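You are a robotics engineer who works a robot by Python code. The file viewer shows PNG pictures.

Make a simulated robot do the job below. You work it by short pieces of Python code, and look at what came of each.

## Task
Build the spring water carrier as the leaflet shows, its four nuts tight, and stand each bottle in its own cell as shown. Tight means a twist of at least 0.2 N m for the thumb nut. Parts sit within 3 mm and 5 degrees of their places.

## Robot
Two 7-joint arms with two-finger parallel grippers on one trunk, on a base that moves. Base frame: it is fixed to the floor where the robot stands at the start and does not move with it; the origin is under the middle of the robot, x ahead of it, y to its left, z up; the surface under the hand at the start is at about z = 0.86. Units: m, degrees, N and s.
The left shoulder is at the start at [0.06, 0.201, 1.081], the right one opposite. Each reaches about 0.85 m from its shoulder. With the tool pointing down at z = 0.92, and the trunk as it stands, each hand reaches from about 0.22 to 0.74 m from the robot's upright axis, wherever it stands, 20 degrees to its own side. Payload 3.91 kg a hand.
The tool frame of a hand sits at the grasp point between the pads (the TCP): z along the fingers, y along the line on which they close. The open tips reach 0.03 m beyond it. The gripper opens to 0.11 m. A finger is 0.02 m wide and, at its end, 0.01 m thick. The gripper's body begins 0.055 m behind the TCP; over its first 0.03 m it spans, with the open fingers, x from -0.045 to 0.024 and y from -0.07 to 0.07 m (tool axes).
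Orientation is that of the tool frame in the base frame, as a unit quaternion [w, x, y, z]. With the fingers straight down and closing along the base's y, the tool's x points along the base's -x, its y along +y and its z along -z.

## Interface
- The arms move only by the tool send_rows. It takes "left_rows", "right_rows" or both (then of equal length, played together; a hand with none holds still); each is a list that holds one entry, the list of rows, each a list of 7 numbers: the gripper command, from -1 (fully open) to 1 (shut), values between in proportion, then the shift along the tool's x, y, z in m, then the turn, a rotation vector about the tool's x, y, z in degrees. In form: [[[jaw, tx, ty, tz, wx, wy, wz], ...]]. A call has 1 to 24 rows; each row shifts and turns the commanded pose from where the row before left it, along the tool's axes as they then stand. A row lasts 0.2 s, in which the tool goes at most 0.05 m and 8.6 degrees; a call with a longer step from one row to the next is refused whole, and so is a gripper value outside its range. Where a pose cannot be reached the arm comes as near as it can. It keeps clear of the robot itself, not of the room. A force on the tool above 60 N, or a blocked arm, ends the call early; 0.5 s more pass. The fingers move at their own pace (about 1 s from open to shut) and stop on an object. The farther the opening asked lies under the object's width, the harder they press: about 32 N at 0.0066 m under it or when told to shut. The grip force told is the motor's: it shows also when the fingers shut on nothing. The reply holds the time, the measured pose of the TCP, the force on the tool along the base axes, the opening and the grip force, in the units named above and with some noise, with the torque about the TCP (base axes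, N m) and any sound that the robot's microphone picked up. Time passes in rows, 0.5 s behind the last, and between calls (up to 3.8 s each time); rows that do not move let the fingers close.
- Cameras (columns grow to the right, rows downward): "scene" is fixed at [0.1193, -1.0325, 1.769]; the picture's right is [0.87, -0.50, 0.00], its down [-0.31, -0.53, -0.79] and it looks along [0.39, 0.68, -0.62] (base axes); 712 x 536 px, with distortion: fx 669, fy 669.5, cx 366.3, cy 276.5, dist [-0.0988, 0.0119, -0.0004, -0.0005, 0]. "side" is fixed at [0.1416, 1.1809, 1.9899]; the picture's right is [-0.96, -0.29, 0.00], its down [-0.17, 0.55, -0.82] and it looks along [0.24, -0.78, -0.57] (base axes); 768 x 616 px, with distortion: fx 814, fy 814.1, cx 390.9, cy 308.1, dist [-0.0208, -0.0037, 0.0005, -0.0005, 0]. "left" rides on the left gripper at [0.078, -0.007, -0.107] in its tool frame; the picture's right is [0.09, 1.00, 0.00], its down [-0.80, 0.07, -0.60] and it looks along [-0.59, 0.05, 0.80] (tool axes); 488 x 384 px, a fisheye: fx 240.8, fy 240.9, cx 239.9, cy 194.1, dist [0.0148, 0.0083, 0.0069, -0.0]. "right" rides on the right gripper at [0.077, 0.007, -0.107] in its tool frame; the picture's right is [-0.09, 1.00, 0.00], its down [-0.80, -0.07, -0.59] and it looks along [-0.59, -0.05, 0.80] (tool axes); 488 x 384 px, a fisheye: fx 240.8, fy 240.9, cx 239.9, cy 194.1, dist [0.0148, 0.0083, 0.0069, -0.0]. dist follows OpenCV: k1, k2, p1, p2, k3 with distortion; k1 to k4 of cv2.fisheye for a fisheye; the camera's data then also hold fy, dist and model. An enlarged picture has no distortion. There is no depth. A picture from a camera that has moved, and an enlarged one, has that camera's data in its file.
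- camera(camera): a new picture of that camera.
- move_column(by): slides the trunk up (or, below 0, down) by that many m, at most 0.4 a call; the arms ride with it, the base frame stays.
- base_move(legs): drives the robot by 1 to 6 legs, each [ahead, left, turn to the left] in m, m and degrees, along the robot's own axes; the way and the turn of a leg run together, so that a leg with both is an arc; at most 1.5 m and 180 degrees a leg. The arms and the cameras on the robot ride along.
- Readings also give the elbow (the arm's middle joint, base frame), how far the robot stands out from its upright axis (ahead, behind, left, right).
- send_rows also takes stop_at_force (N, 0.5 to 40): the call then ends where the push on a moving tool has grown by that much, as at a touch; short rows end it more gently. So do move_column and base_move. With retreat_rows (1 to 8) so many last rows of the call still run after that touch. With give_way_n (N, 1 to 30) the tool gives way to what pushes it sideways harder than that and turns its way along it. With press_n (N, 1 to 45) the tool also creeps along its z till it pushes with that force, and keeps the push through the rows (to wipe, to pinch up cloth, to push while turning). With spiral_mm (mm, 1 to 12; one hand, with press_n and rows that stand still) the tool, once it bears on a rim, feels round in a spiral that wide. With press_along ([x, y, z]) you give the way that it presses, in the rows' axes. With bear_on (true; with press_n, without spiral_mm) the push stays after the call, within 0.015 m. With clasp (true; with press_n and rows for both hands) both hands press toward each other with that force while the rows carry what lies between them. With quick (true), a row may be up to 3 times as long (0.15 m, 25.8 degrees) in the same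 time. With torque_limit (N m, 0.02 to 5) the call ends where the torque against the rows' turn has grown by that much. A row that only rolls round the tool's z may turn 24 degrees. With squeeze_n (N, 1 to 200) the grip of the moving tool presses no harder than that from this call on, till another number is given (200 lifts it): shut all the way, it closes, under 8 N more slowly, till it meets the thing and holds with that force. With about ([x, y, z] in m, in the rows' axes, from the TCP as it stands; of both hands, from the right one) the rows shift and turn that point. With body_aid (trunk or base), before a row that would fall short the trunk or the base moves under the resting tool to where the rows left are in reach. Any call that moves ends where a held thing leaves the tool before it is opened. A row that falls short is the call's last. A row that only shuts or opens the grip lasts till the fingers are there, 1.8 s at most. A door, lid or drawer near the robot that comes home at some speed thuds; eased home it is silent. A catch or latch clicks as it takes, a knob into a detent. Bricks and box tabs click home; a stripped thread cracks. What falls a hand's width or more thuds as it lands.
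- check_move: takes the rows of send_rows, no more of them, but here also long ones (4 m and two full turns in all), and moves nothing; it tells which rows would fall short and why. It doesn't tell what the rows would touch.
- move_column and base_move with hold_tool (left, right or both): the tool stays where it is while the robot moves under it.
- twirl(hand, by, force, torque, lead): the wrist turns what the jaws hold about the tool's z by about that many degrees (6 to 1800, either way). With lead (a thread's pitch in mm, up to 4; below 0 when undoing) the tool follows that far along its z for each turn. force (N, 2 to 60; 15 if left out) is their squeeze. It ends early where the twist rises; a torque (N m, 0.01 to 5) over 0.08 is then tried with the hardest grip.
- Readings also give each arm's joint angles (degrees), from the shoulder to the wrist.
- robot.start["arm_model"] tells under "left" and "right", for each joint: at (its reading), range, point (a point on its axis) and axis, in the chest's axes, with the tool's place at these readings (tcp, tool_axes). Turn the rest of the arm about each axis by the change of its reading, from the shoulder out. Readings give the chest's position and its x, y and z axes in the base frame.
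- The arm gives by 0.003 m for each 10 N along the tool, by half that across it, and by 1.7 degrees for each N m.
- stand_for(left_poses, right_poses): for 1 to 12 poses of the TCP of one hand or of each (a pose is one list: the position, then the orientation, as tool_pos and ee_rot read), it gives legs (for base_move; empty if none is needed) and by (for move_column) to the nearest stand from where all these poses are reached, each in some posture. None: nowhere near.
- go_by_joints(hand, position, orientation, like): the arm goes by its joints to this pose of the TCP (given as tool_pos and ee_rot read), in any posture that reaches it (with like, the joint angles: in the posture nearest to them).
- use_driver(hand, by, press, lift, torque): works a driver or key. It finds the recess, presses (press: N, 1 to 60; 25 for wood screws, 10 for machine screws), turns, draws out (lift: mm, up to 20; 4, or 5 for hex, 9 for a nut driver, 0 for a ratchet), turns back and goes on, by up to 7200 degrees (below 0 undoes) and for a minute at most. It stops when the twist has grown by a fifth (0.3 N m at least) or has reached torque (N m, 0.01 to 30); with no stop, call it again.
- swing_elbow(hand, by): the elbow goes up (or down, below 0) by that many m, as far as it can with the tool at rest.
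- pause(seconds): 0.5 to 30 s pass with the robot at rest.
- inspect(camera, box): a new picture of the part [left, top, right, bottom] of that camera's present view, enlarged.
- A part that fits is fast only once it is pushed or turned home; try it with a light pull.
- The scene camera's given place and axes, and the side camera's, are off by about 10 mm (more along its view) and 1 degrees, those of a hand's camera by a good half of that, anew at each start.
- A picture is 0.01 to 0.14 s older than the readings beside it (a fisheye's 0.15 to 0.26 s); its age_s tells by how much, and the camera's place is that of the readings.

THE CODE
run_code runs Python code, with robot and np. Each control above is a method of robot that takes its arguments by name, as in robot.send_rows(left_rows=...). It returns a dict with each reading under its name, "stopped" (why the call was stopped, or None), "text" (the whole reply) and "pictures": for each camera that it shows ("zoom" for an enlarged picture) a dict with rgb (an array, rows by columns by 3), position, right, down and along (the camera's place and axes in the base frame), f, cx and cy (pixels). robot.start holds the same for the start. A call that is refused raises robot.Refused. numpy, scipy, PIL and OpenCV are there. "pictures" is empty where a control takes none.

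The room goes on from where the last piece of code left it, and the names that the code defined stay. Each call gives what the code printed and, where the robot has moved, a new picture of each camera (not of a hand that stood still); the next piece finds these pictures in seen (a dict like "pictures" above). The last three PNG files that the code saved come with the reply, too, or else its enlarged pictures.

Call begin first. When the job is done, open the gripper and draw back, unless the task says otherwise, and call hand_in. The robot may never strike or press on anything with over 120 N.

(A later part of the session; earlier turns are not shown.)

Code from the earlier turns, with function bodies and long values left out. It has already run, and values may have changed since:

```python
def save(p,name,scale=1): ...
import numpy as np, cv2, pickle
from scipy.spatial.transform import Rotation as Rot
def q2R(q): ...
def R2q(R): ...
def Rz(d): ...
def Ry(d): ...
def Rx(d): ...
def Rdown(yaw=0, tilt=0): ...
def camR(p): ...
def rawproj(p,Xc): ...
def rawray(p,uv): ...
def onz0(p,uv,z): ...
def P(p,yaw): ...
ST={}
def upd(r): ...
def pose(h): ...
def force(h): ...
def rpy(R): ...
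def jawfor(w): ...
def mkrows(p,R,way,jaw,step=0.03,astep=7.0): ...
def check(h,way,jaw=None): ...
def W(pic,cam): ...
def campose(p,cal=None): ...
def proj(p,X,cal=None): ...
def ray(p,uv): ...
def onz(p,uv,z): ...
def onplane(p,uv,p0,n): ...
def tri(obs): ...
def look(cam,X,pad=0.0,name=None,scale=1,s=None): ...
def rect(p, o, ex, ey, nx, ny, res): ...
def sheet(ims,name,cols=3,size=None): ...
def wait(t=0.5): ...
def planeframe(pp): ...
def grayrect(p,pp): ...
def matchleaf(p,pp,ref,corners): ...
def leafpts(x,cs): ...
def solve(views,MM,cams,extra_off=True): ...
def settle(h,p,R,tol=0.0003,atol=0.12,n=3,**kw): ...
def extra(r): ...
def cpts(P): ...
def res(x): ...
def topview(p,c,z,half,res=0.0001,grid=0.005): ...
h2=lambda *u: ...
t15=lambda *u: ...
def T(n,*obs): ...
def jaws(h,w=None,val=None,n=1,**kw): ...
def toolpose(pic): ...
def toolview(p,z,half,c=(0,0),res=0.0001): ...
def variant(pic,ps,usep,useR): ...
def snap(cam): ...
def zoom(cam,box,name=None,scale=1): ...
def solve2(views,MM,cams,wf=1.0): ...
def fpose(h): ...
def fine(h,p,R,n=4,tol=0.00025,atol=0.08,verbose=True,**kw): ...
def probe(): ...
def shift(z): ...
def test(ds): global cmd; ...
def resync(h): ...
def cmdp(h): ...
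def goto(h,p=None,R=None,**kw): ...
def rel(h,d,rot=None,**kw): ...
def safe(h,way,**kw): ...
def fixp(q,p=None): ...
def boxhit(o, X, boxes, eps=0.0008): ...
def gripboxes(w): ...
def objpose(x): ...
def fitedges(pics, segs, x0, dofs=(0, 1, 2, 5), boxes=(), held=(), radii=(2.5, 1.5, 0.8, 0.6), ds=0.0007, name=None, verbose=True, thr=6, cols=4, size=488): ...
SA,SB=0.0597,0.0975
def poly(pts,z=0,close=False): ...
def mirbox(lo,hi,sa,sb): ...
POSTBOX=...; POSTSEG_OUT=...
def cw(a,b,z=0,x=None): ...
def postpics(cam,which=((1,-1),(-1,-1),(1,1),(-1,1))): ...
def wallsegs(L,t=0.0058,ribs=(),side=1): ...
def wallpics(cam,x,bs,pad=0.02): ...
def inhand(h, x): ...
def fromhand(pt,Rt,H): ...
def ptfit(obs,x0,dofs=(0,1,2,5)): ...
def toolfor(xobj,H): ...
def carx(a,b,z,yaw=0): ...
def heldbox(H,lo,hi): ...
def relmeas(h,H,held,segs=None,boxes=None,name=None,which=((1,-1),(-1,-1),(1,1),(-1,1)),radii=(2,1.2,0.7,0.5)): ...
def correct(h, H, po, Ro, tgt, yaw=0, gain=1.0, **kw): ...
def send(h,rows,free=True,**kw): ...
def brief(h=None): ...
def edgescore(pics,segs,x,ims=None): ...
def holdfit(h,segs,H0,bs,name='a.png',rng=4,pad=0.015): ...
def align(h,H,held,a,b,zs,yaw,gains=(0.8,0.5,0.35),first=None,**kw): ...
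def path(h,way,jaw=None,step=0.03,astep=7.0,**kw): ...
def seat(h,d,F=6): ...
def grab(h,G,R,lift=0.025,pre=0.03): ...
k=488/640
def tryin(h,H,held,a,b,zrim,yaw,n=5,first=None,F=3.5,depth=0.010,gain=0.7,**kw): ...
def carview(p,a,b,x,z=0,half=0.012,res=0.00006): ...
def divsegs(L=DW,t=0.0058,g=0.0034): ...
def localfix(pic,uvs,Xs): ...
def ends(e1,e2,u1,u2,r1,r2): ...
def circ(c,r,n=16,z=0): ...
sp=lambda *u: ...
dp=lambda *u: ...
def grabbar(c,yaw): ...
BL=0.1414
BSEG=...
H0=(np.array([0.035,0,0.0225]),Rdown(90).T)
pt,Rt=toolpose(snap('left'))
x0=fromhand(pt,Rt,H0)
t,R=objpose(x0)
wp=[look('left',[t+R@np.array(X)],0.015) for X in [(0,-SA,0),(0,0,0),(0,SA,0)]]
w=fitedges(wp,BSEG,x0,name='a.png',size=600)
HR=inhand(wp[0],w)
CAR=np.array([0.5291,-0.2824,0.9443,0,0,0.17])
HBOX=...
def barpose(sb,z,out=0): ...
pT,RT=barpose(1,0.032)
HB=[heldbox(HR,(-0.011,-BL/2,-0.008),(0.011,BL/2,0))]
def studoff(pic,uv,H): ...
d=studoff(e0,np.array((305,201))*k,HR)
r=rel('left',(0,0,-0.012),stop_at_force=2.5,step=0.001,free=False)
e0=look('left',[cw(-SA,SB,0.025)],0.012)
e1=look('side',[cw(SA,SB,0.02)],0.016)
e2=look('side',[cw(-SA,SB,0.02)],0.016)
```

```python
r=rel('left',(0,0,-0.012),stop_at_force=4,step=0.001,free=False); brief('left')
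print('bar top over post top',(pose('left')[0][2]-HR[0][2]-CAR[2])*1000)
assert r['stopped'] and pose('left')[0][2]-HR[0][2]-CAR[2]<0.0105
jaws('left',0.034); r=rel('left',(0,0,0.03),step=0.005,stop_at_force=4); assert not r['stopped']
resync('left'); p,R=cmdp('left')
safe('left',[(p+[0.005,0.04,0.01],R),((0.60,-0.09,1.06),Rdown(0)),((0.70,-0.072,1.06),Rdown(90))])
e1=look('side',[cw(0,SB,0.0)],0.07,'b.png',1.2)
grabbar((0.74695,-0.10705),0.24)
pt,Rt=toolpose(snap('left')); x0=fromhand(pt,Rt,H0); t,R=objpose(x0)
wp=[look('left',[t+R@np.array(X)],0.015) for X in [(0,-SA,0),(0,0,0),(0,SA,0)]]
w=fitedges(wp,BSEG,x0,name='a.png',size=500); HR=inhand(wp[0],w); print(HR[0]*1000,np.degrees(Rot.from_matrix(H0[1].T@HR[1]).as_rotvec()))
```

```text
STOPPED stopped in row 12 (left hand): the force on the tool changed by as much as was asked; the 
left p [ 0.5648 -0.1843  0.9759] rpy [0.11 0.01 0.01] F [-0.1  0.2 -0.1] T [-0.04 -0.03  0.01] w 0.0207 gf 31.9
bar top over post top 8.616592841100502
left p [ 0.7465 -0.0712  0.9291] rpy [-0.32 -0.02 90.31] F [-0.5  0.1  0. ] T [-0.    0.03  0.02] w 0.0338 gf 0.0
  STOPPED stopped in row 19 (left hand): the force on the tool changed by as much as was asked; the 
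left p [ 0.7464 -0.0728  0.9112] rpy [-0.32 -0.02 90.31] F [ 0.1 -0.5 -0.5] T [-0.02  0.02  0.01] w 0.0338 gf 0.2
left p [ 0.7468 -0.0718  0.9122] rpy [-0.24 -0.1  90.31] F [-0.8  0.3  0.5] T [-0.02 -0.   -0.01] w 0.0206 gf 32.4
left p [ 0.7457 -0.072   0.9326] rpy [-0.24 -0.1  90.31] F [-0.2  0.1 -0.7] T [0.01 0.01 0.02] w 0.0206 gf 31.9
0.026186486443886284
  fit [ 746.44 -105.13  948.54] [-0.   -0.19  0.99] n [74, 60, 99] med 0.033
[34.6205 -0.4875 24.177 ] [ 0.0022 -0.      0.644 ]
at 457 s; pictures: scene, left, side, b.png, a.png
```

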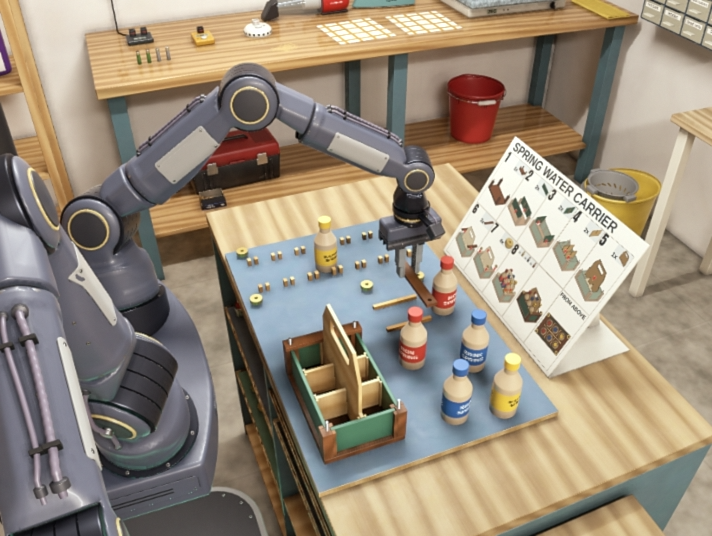

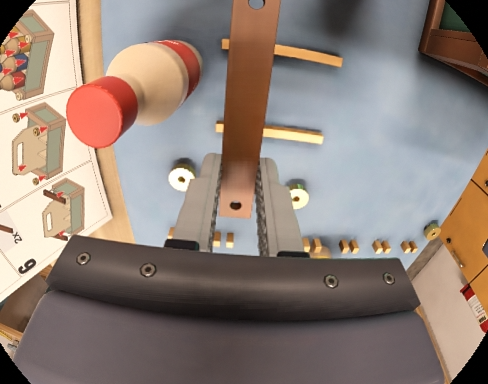

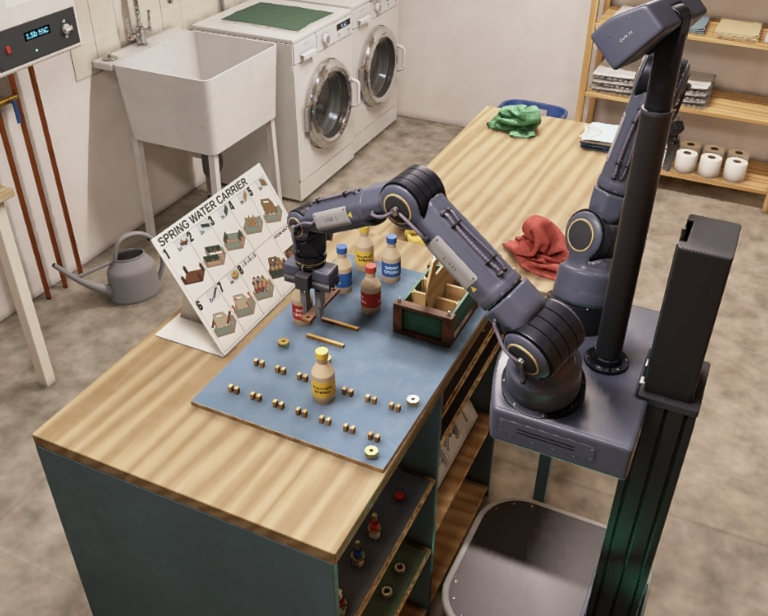

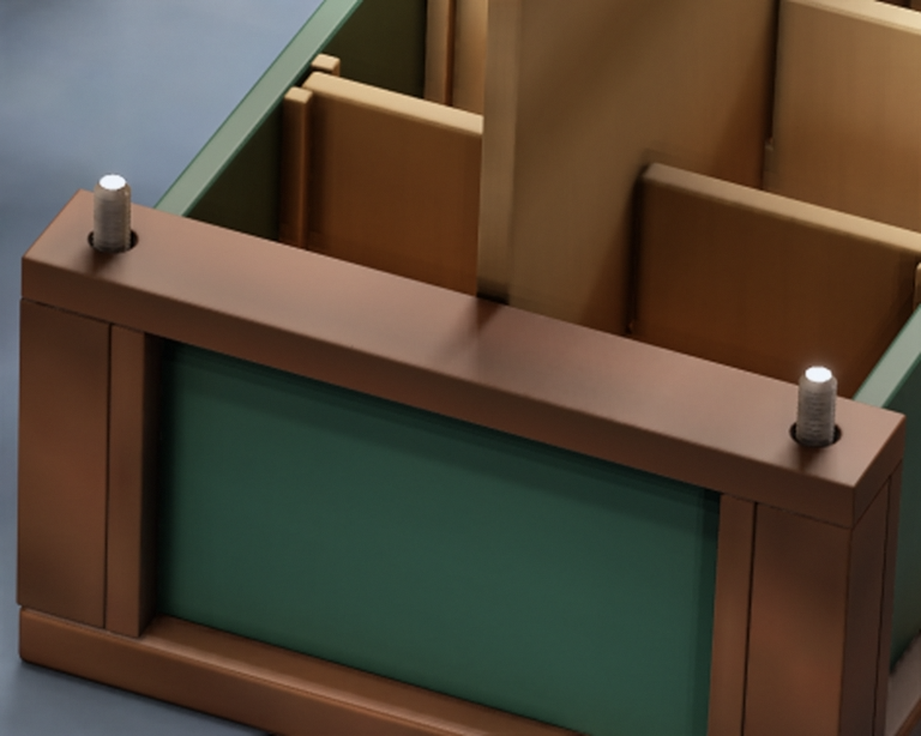

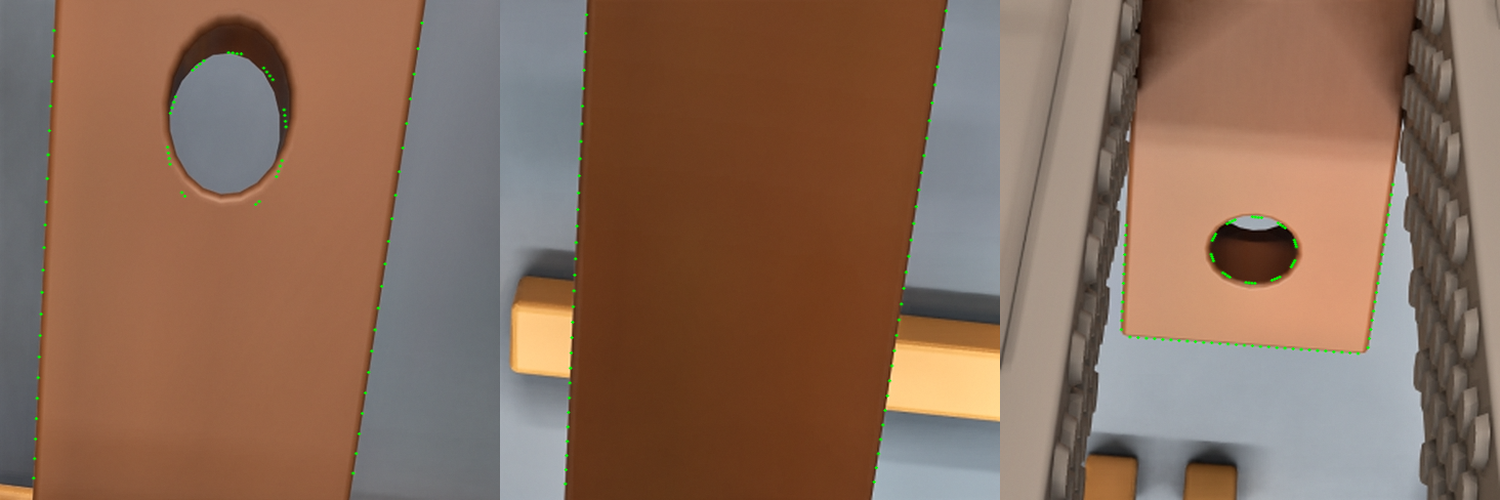

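```python
k5=488/500
x1=ptfit([(wp[0],np.array((230,108))*k5,(0,-SA,0)),(wp[2],np.array((253,250))*k5,(0,SA,0))],x0)
w=fitedges(wp,BSEG,x1,name='a.png',size=500,radii=(0.4,0.4)); HR=inhand(wp[0],w); print(HR[0]*1000,np.degrees(Rot.from_matrix(H0[1].T@HR[1]).as_rotvec()))
pT,RT=barpose(-1,0.04,0.012); print(pT,rpy(RT))
safe('left',[((0.746,-0.072,1.115),Rdown(90)),((0.62,-0.12,1.115),RT),((pT[0]+0.01,pT[1]-0.025,1.115),RT),((pT[0]+0.004,pT[1]-0.025,pT[2]),RT)])
r=goto('left',pT,RT,stop_at_force=3,step=0.005); assert not r['stopped']
pT,RT=barpose(-1,0.032); r=goto('left',pT,RT,stop_at_force=3,step=0.003); brief('left'); wait()
e0=look('left',[cw(-SA,-SB,0.025)],0.012); e1=look('scene',[cw(-SA,-SB,0.02)],0.016); e2=look('scene',[cw(SA,-SB,0.02)],0.016)
sheet([e0,e1,e2],'b.png',3,640)
```

```text
ptfit [ 746.52 -106.24  949.8 ] [-0.   -0.19  0.94] 0.0
  fit [ 746.5  -106.14  949.62] [-0.   -0.19  0.97] n [79, 60, 96] med 0.069
[35.6286 -0.5427 23.094 ] [ 0.0021 -0.      0.6279]
[ 0.5651 -0.3916  1.0074] [ 0.      0.0021 -0.4579]
left p [ 0.5648 -0.3792  1.0014] rpy [-0.23 -0.02 -0.22] F [-0.1 -0.2  0. ] T [0.01 0.02 0.02] w 0.0206 gf 31.9
at 468 s; pictures: scene, left, side, a.png, b.png
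```

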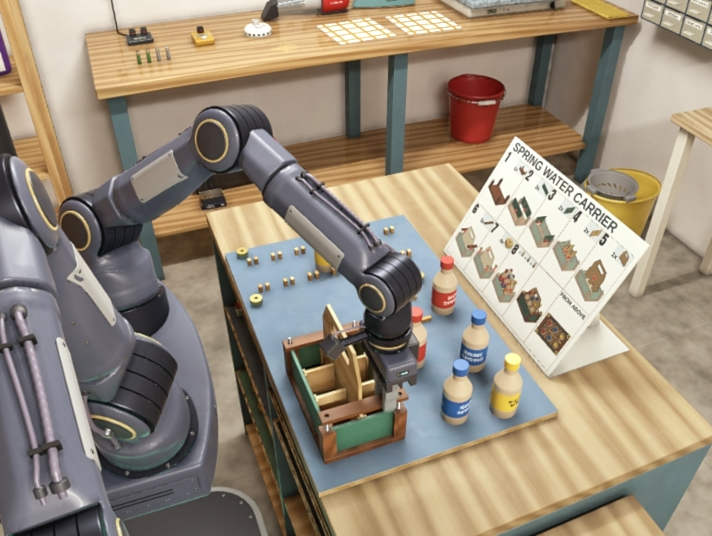

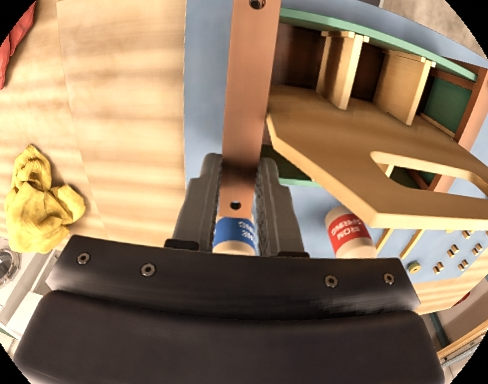

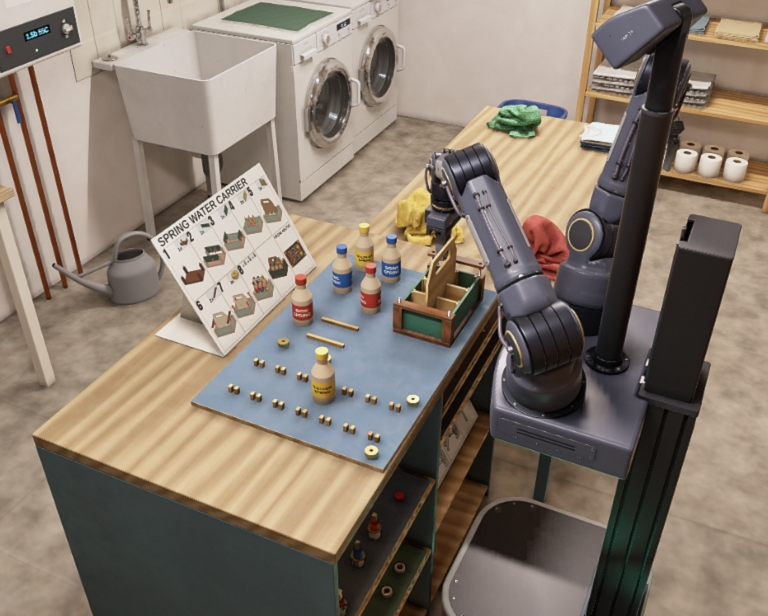

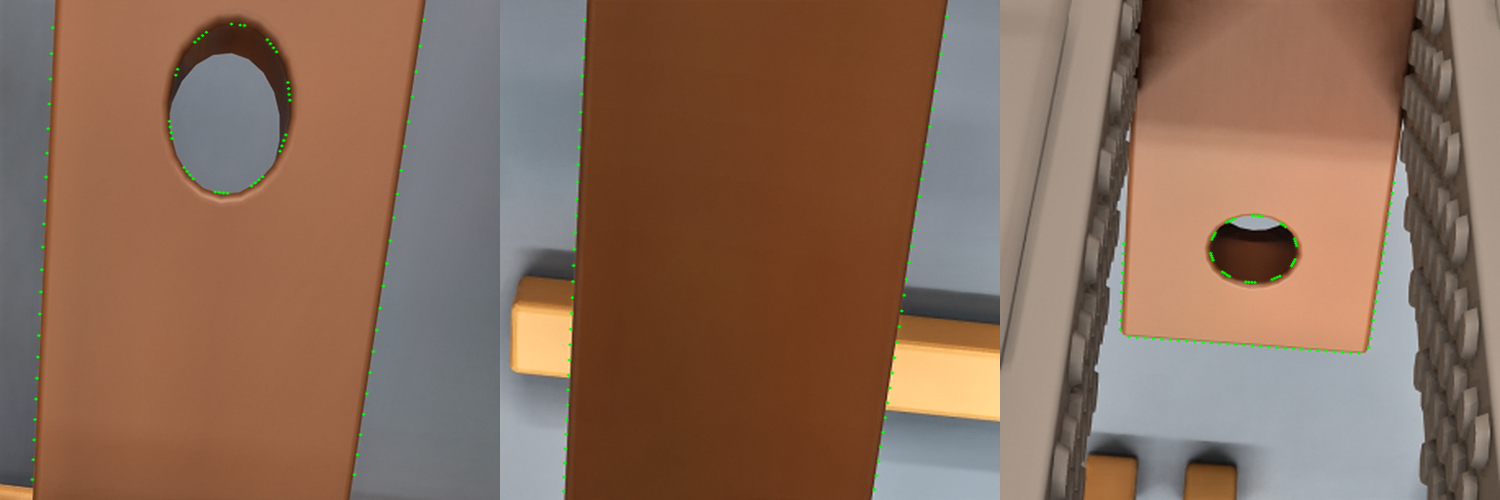

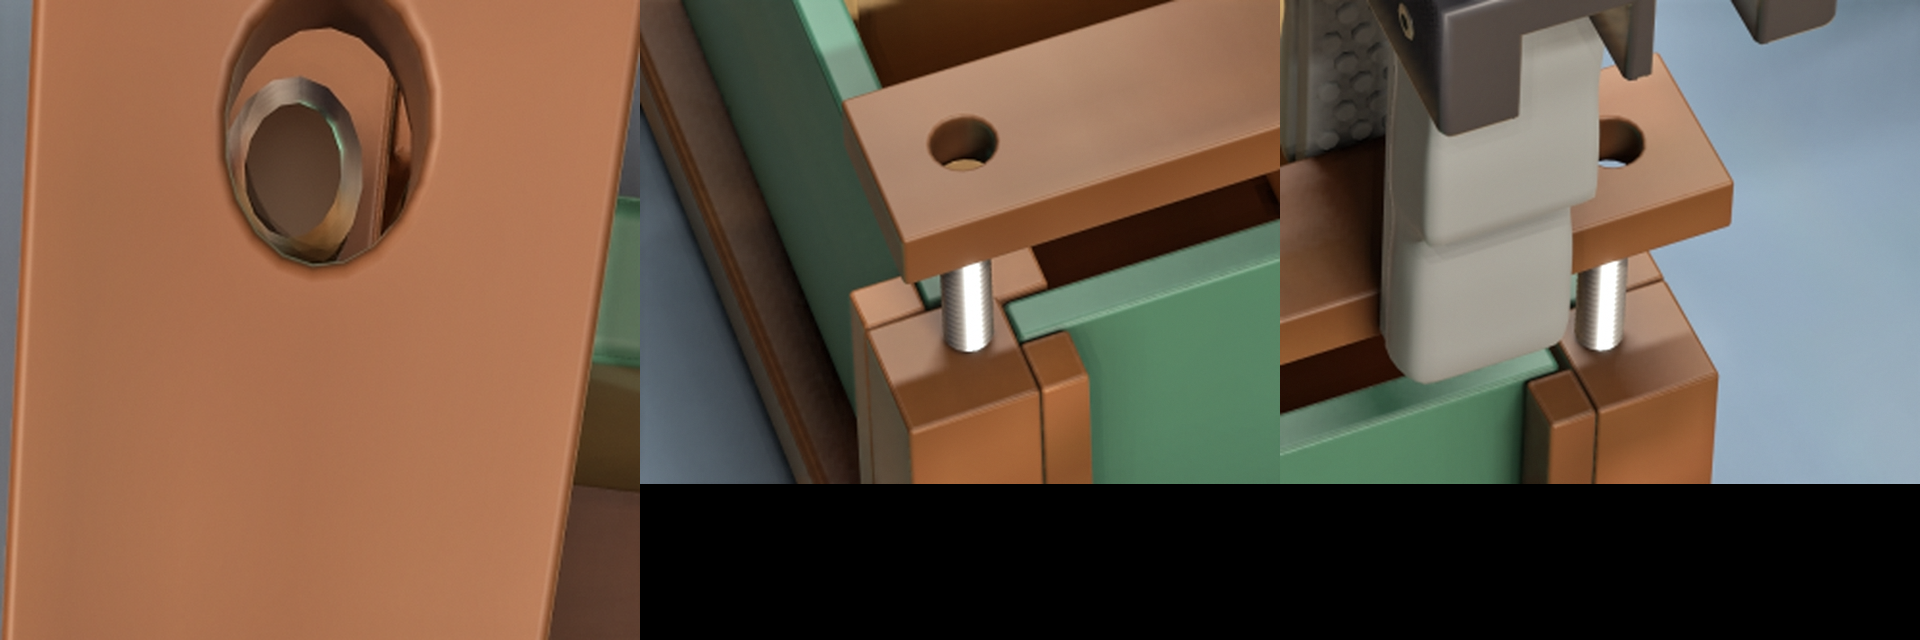

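```python
d=studoff(e0,np.array((293,169))*k,HR)
rel('left',(0.6*d[0],0.7*d[1],-0.003),rot=Rz(-0.1),stop_at_force=2.5,step=0.002); brief('left')
r=rel('left',(0,0,-0.013),stop_at_force=2.5,step=0.001,free=False); brief('left')
if not r['stopped']:
    r=rel('left',(0,0,-0.013),stop_at_force=4,step=0.001,free=False); brief('left')
print('bar top over post top',(pose('left')[0][2]-HR[0][2]-CAR[2])*1000)
e1=look('scene',[cw(0,-SB,0.0)],0.06,'b.png',1.4)
```

```text
stud - hole [-0.68 -0.41 -5.9 ] stud [ 0.469  -0.3808  0.9635] model [ 0.4697 -0.3801  0.9443]
left p [ 0.5652 -0.3798  0.9997] rpy [ 0.    0.   -0.79] F [-0.5 -0.1  0.8] T [-0.03 -0.01  0.02] w 0.0206 gf 31.7
left p [ 0.5653 -0.3804  0.9853] rpy [ 0.    0.   -0.56] F [-0.2 -1.3  0.2] T [-0.04  0.05  0.09] w 0.0205 gf 32.1
  STOPPED stopped in row 12 (left hand): the force on the tool changed by as much as was asked; the 
left p [ 0.5646 -0.3803  0.974 ] rpy [ 0.    0.   -0.56] F [-0.2 -0.9 -0.3] T [-0.05  0.03  0.1 ] w 0.0205 gf 31.8
bar top over post top 6.605980311927606
at 475 s; pictures: scene, left, side, b.png
```

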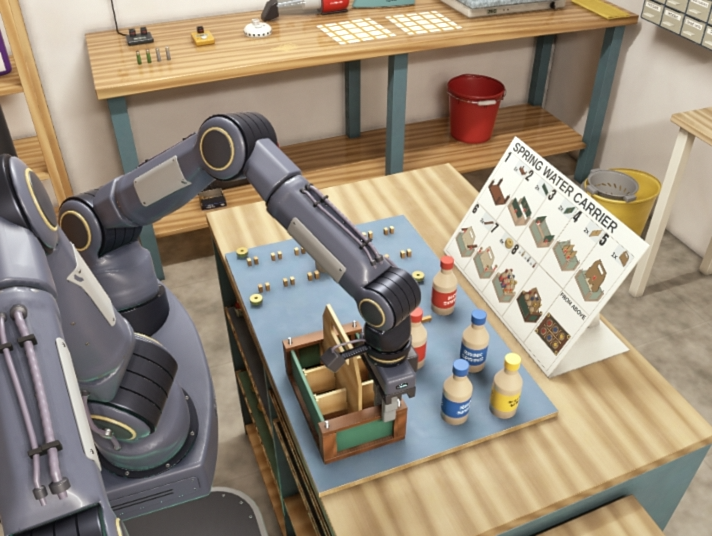

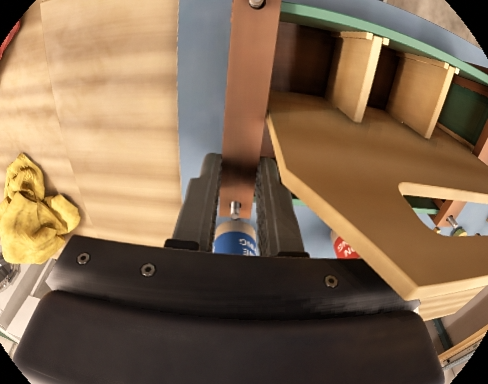

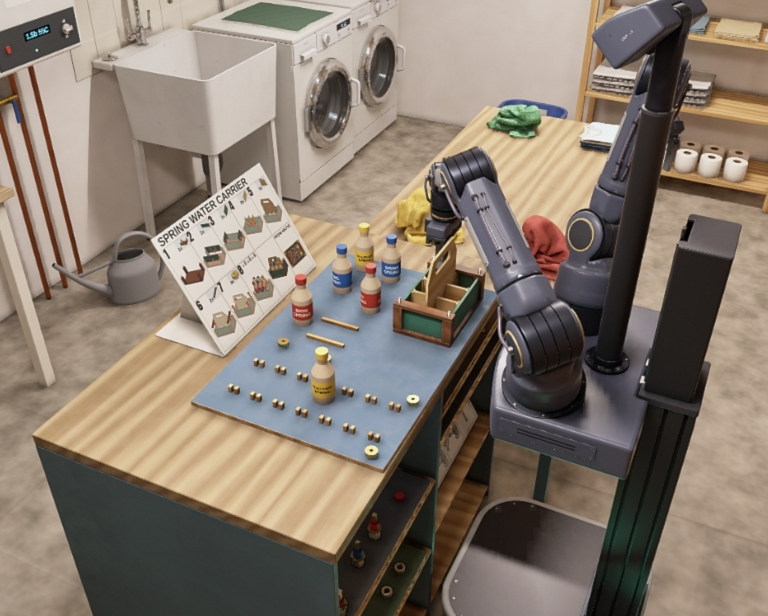

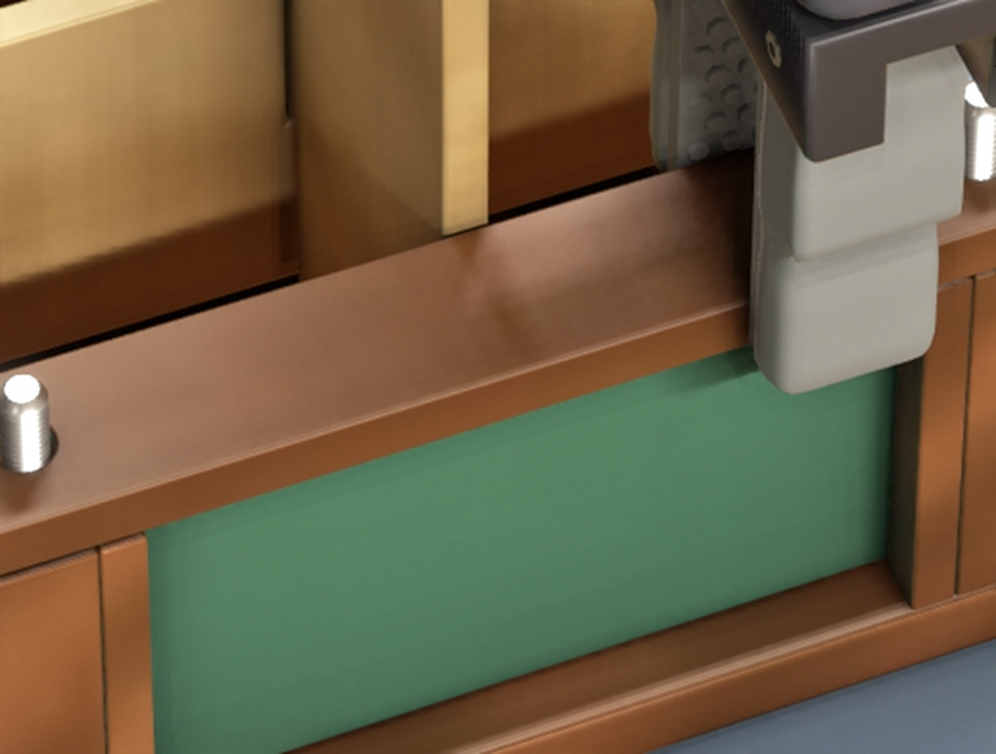

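```python
jaws('left',0.034); r=rel('left',(0,0,0.03),step=0.005,stop_at_force=4); assert not r['stopped']
resync('left'); p,R=cmdp('left')
safe('left',[(p+[0.006,-0.03,0.01],Rdown(0)),((0.575,-0.41,1.115),Rdown(0)),((0.66,-0.1,1.115),Rdown(0)),((0.70,-0.007,1.04),Rdown(0)),((0.70,-0.007,0.96),Rdown(0))],jaw=jawfor(0.04)); wait(); brief('left')
N1=np.array([0.6836,-0.0071,0.886])
n1=look('left',[N1],0.018); n2=look('side',[(0.4696,0.2005,0.882)],0.012); n3=look('scene',[(0.796,-0.017,0.882)],0.012)
sheet([topview(n1,N1,0.886,0.018,0.00006),n2,n3],'a.png',3,600)
```

```text
left p [ 0.7004 -0.0058  0.9601] rpy [-0.11 -0.01 -0.1 ] F [-0.4 -0.6  0.1] T [ 0.03 -0.03  0.  ] w 0.0397 gf 0.1
at 485 s; pictures: scene, left, side, a.png
```

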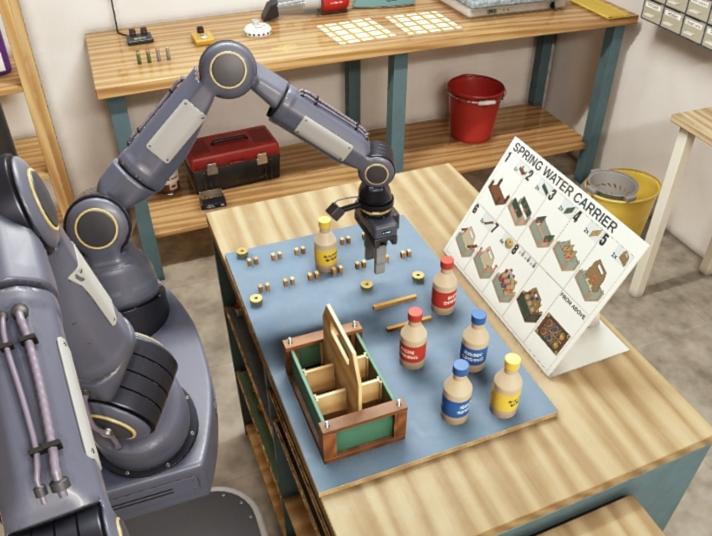

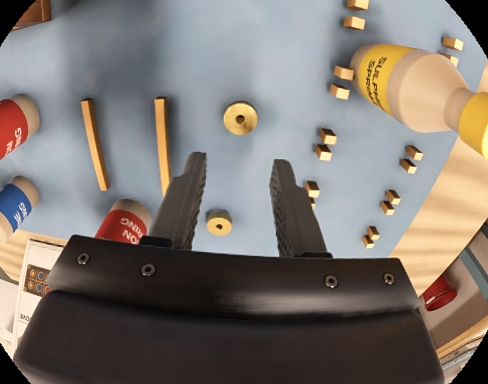

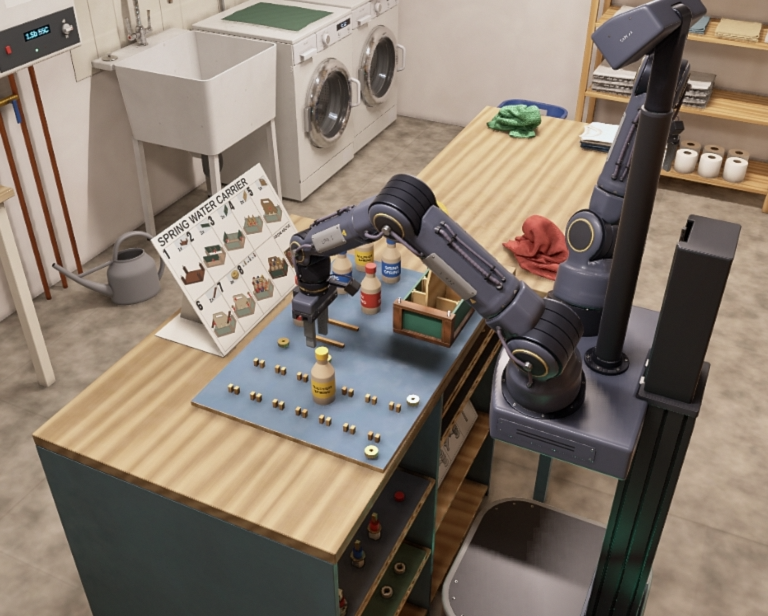

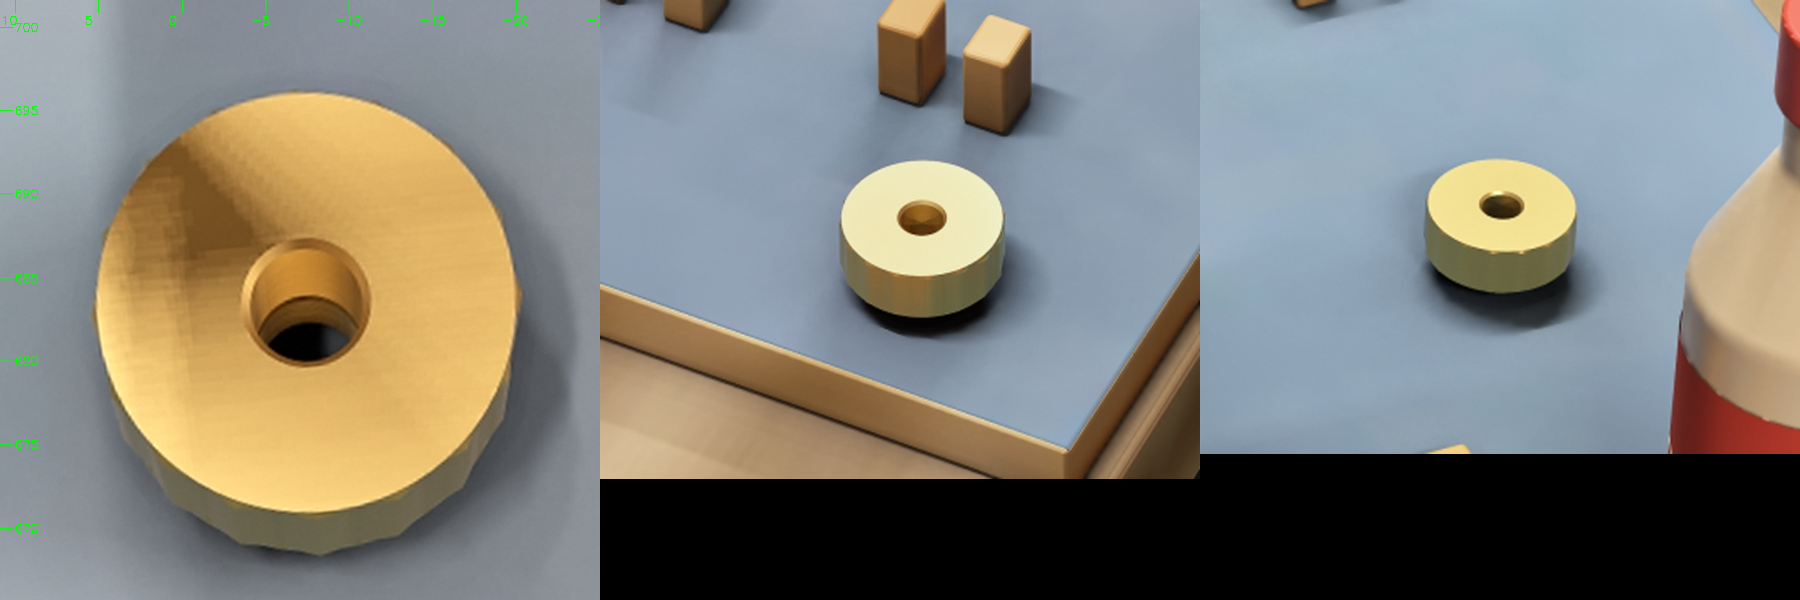

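```python
import inspect as _i
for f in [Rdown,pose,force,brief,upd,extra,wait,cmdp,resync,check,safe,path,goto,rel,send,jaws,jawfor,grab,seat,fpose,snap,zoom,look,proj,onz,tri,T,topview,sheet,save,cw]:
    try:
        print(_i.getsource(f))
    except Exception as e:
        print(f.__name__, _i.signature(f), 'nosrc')
brief('left'); brief('right')
```

```text
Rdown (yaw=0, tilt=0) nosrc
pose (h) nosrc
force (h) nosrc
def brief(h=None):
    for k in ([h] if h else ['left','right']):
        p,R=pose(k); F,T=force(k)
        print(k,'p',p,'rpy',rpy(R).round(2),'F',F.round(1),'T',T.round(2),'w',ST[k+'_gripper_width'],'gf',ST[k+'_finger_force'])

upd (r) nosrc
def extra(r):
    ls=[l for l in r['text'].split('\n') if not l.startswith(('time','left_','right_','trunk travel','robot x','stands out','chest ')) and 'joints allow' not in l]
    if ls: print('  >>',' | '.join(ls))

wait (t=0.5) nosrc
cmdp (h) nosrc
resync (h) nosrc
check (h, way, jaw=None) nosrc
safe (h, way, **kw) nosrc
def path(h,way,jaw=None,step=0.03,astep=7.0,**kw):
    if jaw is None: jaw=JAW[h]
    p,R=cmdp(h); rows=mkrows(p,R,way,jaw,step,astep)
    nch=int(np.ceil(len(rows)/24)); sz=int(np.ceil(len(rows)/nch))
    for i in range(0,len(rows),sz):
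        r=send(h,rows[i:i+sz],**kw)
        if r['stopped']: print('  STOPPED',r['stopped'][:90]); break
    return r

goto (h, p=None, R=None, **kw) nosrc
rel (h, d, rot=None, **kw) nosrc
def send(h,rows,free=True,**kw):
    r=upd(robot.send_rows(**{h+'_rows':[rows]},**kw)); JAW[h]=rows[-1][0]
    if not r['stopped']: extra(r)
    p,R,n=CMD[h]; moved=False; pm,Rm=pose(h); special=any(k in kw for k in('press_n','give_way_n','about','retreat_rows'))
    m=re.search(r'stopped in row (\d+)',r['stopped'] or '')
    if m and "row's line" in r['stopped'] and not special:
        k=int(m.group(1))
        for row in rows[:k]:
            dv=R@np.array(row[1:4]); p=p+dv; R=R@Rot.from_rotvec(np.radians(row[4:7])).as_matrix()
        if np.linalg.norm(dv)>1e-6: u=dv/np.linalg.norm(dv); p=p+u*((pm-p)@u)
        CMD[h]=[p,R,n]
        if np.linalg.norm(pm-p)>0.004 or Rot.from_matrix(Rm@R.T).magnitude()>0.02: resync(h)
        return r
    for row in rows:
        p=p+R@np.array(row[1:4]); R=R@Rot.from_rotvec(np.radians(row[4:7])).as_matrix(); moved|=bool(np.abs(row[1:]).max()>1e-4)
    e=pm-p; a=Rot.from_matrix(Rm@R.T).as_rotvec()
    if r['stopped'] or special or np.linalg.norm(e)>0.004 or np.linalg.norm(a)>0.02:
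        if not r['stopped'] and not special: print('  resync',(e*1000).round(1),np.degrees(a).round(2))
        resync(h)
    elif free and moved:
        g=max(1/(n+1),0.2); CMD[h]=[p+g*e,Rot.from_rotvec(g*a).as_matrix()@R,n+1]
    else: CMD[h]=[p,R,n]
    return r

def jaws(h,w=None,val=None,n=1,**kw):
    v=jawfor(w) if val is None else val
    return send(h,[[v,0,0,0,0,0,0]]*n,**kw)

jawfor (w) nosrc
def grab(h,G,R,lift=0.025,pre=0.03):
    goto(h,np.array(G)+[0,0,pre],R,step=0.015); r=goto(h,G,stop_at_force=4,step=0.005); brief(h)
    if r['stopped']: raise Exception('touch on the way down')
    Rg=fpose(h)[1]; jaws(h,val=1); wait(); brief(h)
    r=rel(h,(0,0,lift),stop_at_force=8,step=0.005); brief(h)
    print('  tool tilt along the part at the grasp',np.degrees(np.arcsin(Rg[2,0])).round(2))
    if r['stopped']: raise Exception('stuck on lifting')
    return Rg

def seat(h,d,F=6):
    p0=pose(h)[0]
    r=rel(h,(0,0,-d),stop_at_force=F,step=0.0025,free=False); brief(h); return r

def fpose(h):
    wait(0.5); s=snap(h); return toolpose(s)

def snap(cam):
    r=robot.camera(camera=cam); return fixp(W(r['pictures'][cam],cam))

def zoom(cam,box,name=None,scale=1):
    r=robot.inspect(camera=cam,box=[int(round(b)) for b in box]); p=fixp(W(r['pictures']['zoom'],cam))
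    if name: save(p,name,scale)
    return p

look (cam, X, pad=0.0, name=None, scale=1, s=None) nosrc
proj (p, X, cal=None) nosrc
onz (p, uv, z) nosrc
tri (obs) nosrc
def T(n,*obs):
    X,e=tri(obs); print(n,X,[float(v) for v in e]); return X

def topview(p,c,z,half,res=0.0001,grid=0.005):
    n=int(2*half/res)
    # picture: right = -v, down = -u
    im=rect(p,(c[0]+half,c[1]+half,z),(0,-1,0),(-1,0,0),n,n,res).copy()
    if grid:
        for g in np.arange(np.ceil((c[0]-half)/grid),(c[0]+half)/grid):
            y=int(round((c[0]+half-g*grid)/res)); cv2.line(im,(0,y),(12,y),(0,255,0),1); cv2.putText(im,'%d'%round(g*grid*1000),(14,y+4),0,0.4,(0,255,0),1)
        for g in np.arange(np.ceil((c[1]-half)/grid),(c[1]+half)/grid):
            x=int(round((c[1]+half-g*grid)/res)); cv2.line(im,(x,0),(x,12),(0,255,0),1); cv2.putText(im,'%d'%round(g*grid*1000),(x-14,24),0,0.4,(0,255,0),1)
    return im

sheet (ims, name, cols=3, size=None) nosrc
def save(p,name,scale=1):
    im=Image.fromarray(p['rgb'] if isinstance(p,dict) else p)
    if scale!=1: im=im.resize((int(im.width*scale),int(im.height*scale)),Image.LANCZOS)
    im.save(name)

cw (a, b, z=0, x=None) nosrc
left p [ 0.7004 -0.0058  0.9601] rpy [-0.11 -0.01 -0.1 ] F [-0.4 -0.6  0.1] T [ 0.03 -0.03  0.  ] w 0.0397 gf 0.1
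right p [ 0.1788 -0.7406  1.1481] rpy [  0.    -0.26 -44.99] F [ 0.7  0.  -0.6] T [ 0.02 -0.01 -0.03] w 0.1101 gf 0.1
at 485 s; pictures: none, as the robot has not moved
```

```python
sL=snap('left'); sS=snap('scene'); sD=snap('side')
save(sL,'a.png',2); save(sS,'b.png',1.5); save(sD,'c.png',1.3)
print(ST.keys())
print(ST['text'] if 'text' in ST else '')
```

```text
dict_keys(['stopped', 'text', 'time', 'left_tool_pos', 'left_ee_rot', 'left_ft_force', 'left_ft_torque', 'left_gripper_width', 'left_finger_force', 'left_joint angles', 'left_elbow', 'right_tool_pos', 'right_ee_rot', 'right_ft_force', 'right_ft_torque', 'right_gripper_width', 'right_finger_force', 'right_joint angles', 'right_elbow', 'trunk travel left (down, up)', 'robot x, y, heading', 'stands out', 'chest position', 'chest axes', "right joints allow a turn about the tool's z of", 'left_mean force', 'right_mean force', "left joints allow a turn about the tool's z of", 'stopped in row 6 (left hand)', 'stopped in row 17 (left hand)', 'stopped in row 23 (left hand)', 'stopped in row 7 (left hand)', 'stopped in row 22 (left hand)', 'stopped in row 21 (left hand)', 'stopped in row 5 (left hand)', 'stopped in row 15 (left hand)', 'stopped in row 12 (left hand)', 'stopped in row 19 (left hand)'])
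time: 485.4
left_tool_pos: [0.6918, -0.1093, 0.9601]
left_ee_rot: [0.0, 0.075, 0.997, -0.001]
left_ft_force: [-0.5, -0.5, 0.1]
left_mean force: [-0.47, -0.07, 0.13]
left_ft_torque: [0.03, -0.03, 0.0]
left_gripper_width: 0.0397
left_finger_force: 0.1
left_joint angles: [-7.1, 49.9, -0.8, 80.4, -23.9, 54.5, 21.3]
left_elbow: [0.4687, 0.0152, 1.3458]
right_tool_pos: [0.0674, -0.7589, 1.1481]
right_ee_rot: [0.002, 0.45, 0.893, -0.001]
right_ft_force: [0.7, -0.1, -0.6]
right_mean force: [0.1, -0.14, -0.25]
right_ft_torque: [0.02, -0.01, -0.03]
right_gripper_width: 0.1101
right_finger_force: 0.1
right_joint angles: [30.5, -10.8, -55.0, 94.7, -10.2, 71.4, -40.2]
right_elbow: [0.0878, -0.4631, 1.4537]
trunk travel left (down, up): [-0.576, 0.014]
robot x, y, heading: [0.1195, -0.1788, -8.5]
stands out: [0.607, 0.287, 0.311, 0.638]
chest position: [0.1219, -0.1798, 1.1307]
chest axes: [[0.989, -0.1481, -0.0012], [0.1481, 0.989, 0.0008], [0.0011, -0.0009, 1.0]]
at 485 s; pictures: a.png, b.png, c.png
```

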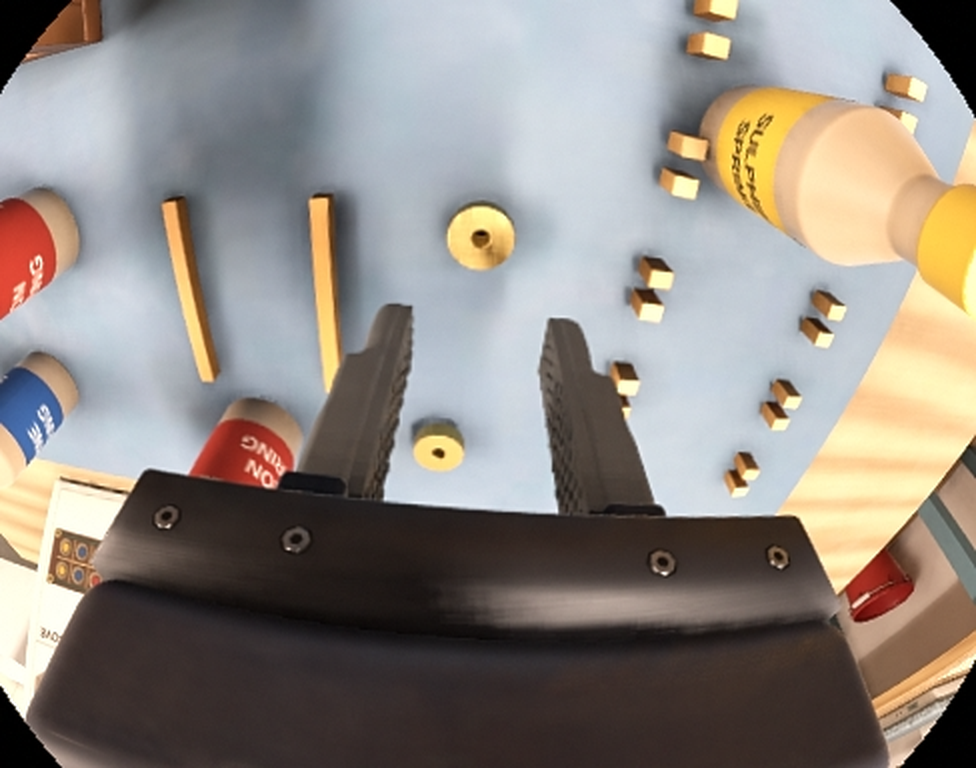

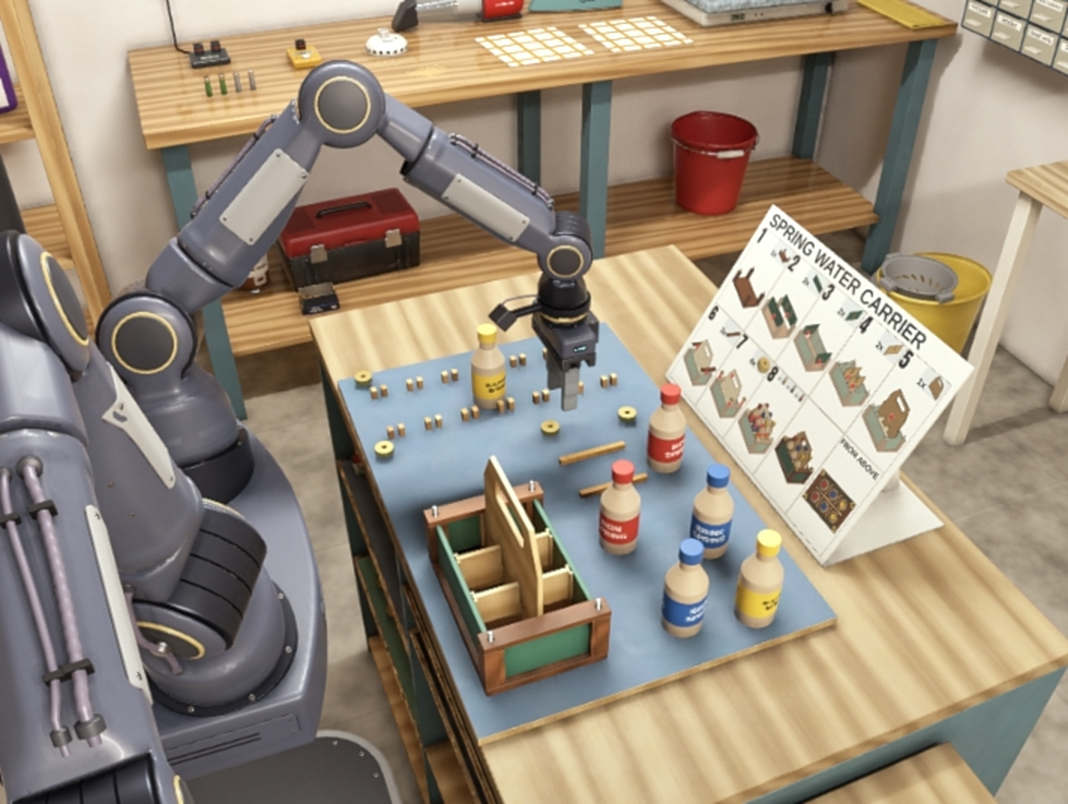

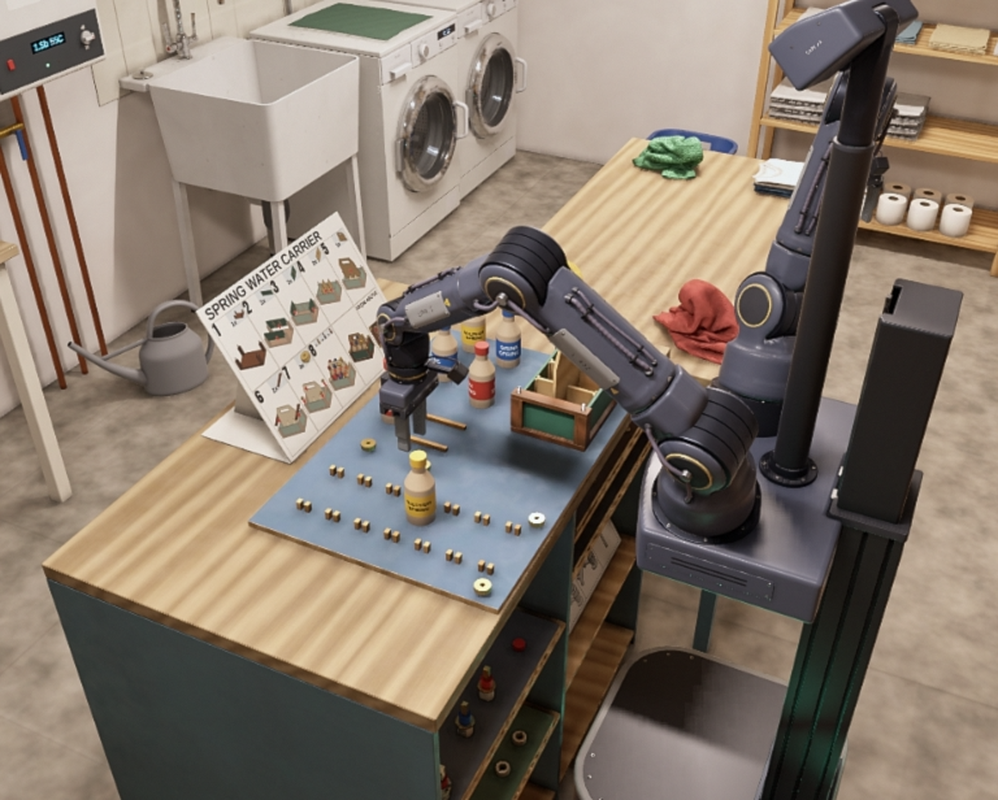

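```python
N1=np.array([0.6835,-0.0075,0.886])
z=look('left',[N1],pad=0.02)
im=topview(z,N1,0.886,0.02,res=0.00005)
cv2.circle(im,(400,400),250,(255,0,0),1); cv2.circle(im,(400,400),65,(255,0,0),1)
save(im,'a.png')
z2=look('scene',[N1-[0,0,0.006]],pad=0.025,name='b.png',scale=1.2)
print(z2['rgb'].shape, z['rgb'].shape)
```

```text
(539, 712, 3) (488, 488, 3)
at 485 s; pictures: a.png, b.png
```

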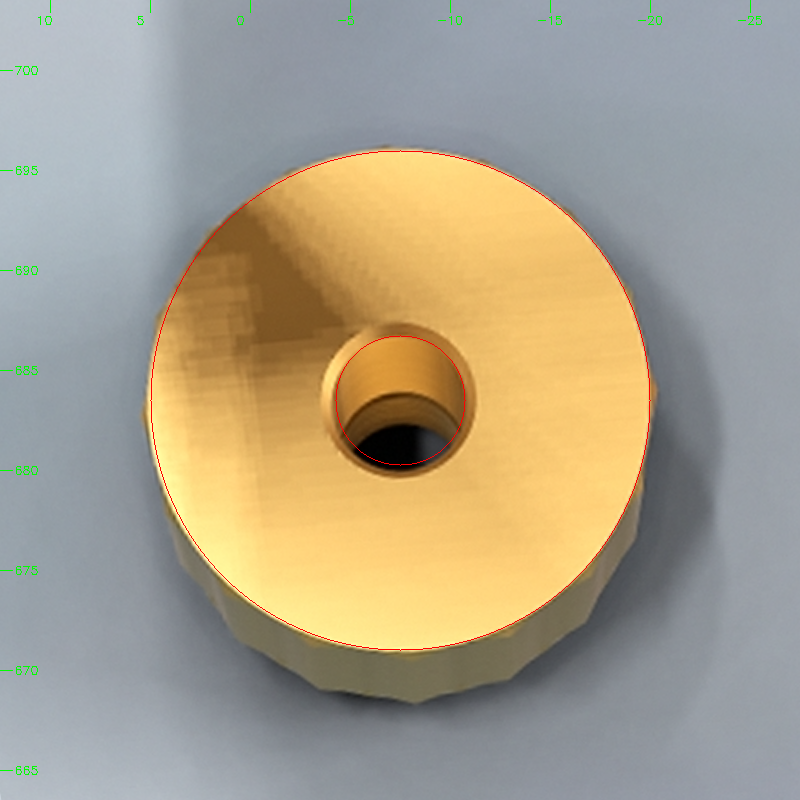

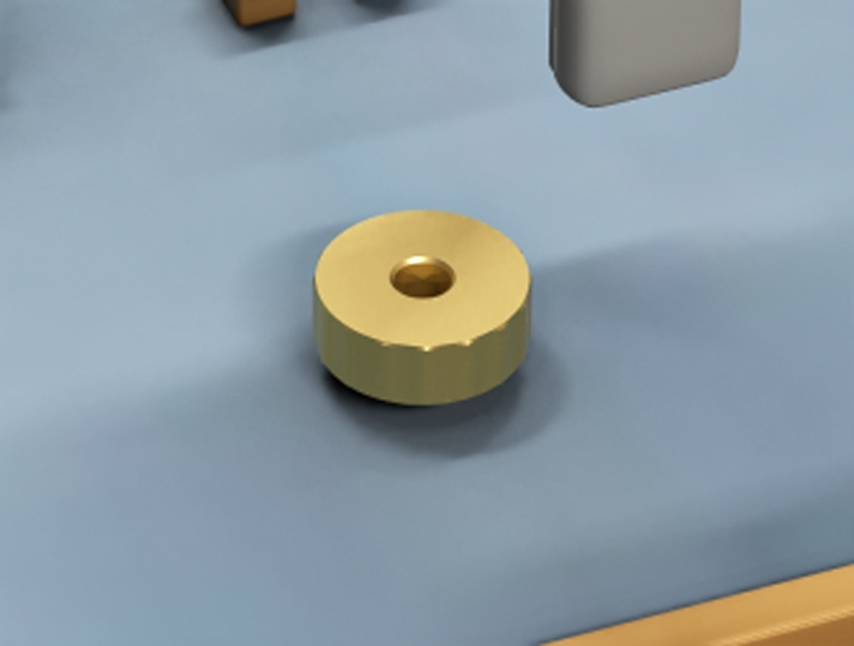

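```python
Rg=grab('left',[0.6835,-0.0075,0.9078],Rdown(0),lift=0.03,pre=0.02)
print(rpy(Rg))
def nutview(name='a.png',z=0.0218,half=0.02,res=0.00005):
    s=snap('left'); p,R=toolpose(s)
    zz=look('left',[p+R@np.array([0,0,z])],pad=0.022)
    im=toolview(zz,z,half,res=res).copy()
    n=im.shape[0]; cv2.circle(im,(n//2,n//2),int(0.0125/res),(255,0,0),1); cv2.circle(im,(n//2,n//2),int(0.00385/res),(255,0,0),1)
    save(im,name); return zz
zz=nutview()
p,R=pose('left')
look('scene',[p-[0,0,0.025]],pad=0.025,name='b.png');look('side',[p-[0,0,0.025]],pad=0.025,name='c.png');
```

```text
left p [ 0.6829 -0.0083  0.9074] rpy [-0.11 -0.01 -0.1 ] F [ 0.7 -0.1  1.2] T [ 0.01 -0.01  0.  ] w 0.0397 gf 0.0
left p [ 0.6832 -0.0087  0.9069] rpy [-0.11 -0.01 -0.1 ] F [ 0.5 -0.3 -0.2] T [ 0.01 -0.02  0.04] w 0.024 gf 32.3
left p [ 0.6838 -0.0073  0.9376] rpy [-0.11 -0.01 -0.1 ] F [ 0.6 -0.4 -0.5] T [-0.03 -0.   -0.02] w 0.024 gf 31.9
  tool tilt along the part at the grasp 0.01
[-0.0803  0.0101 -0.0501]
at 491 s; pictures: scene, left, side, a.png, b.png, c.png
```

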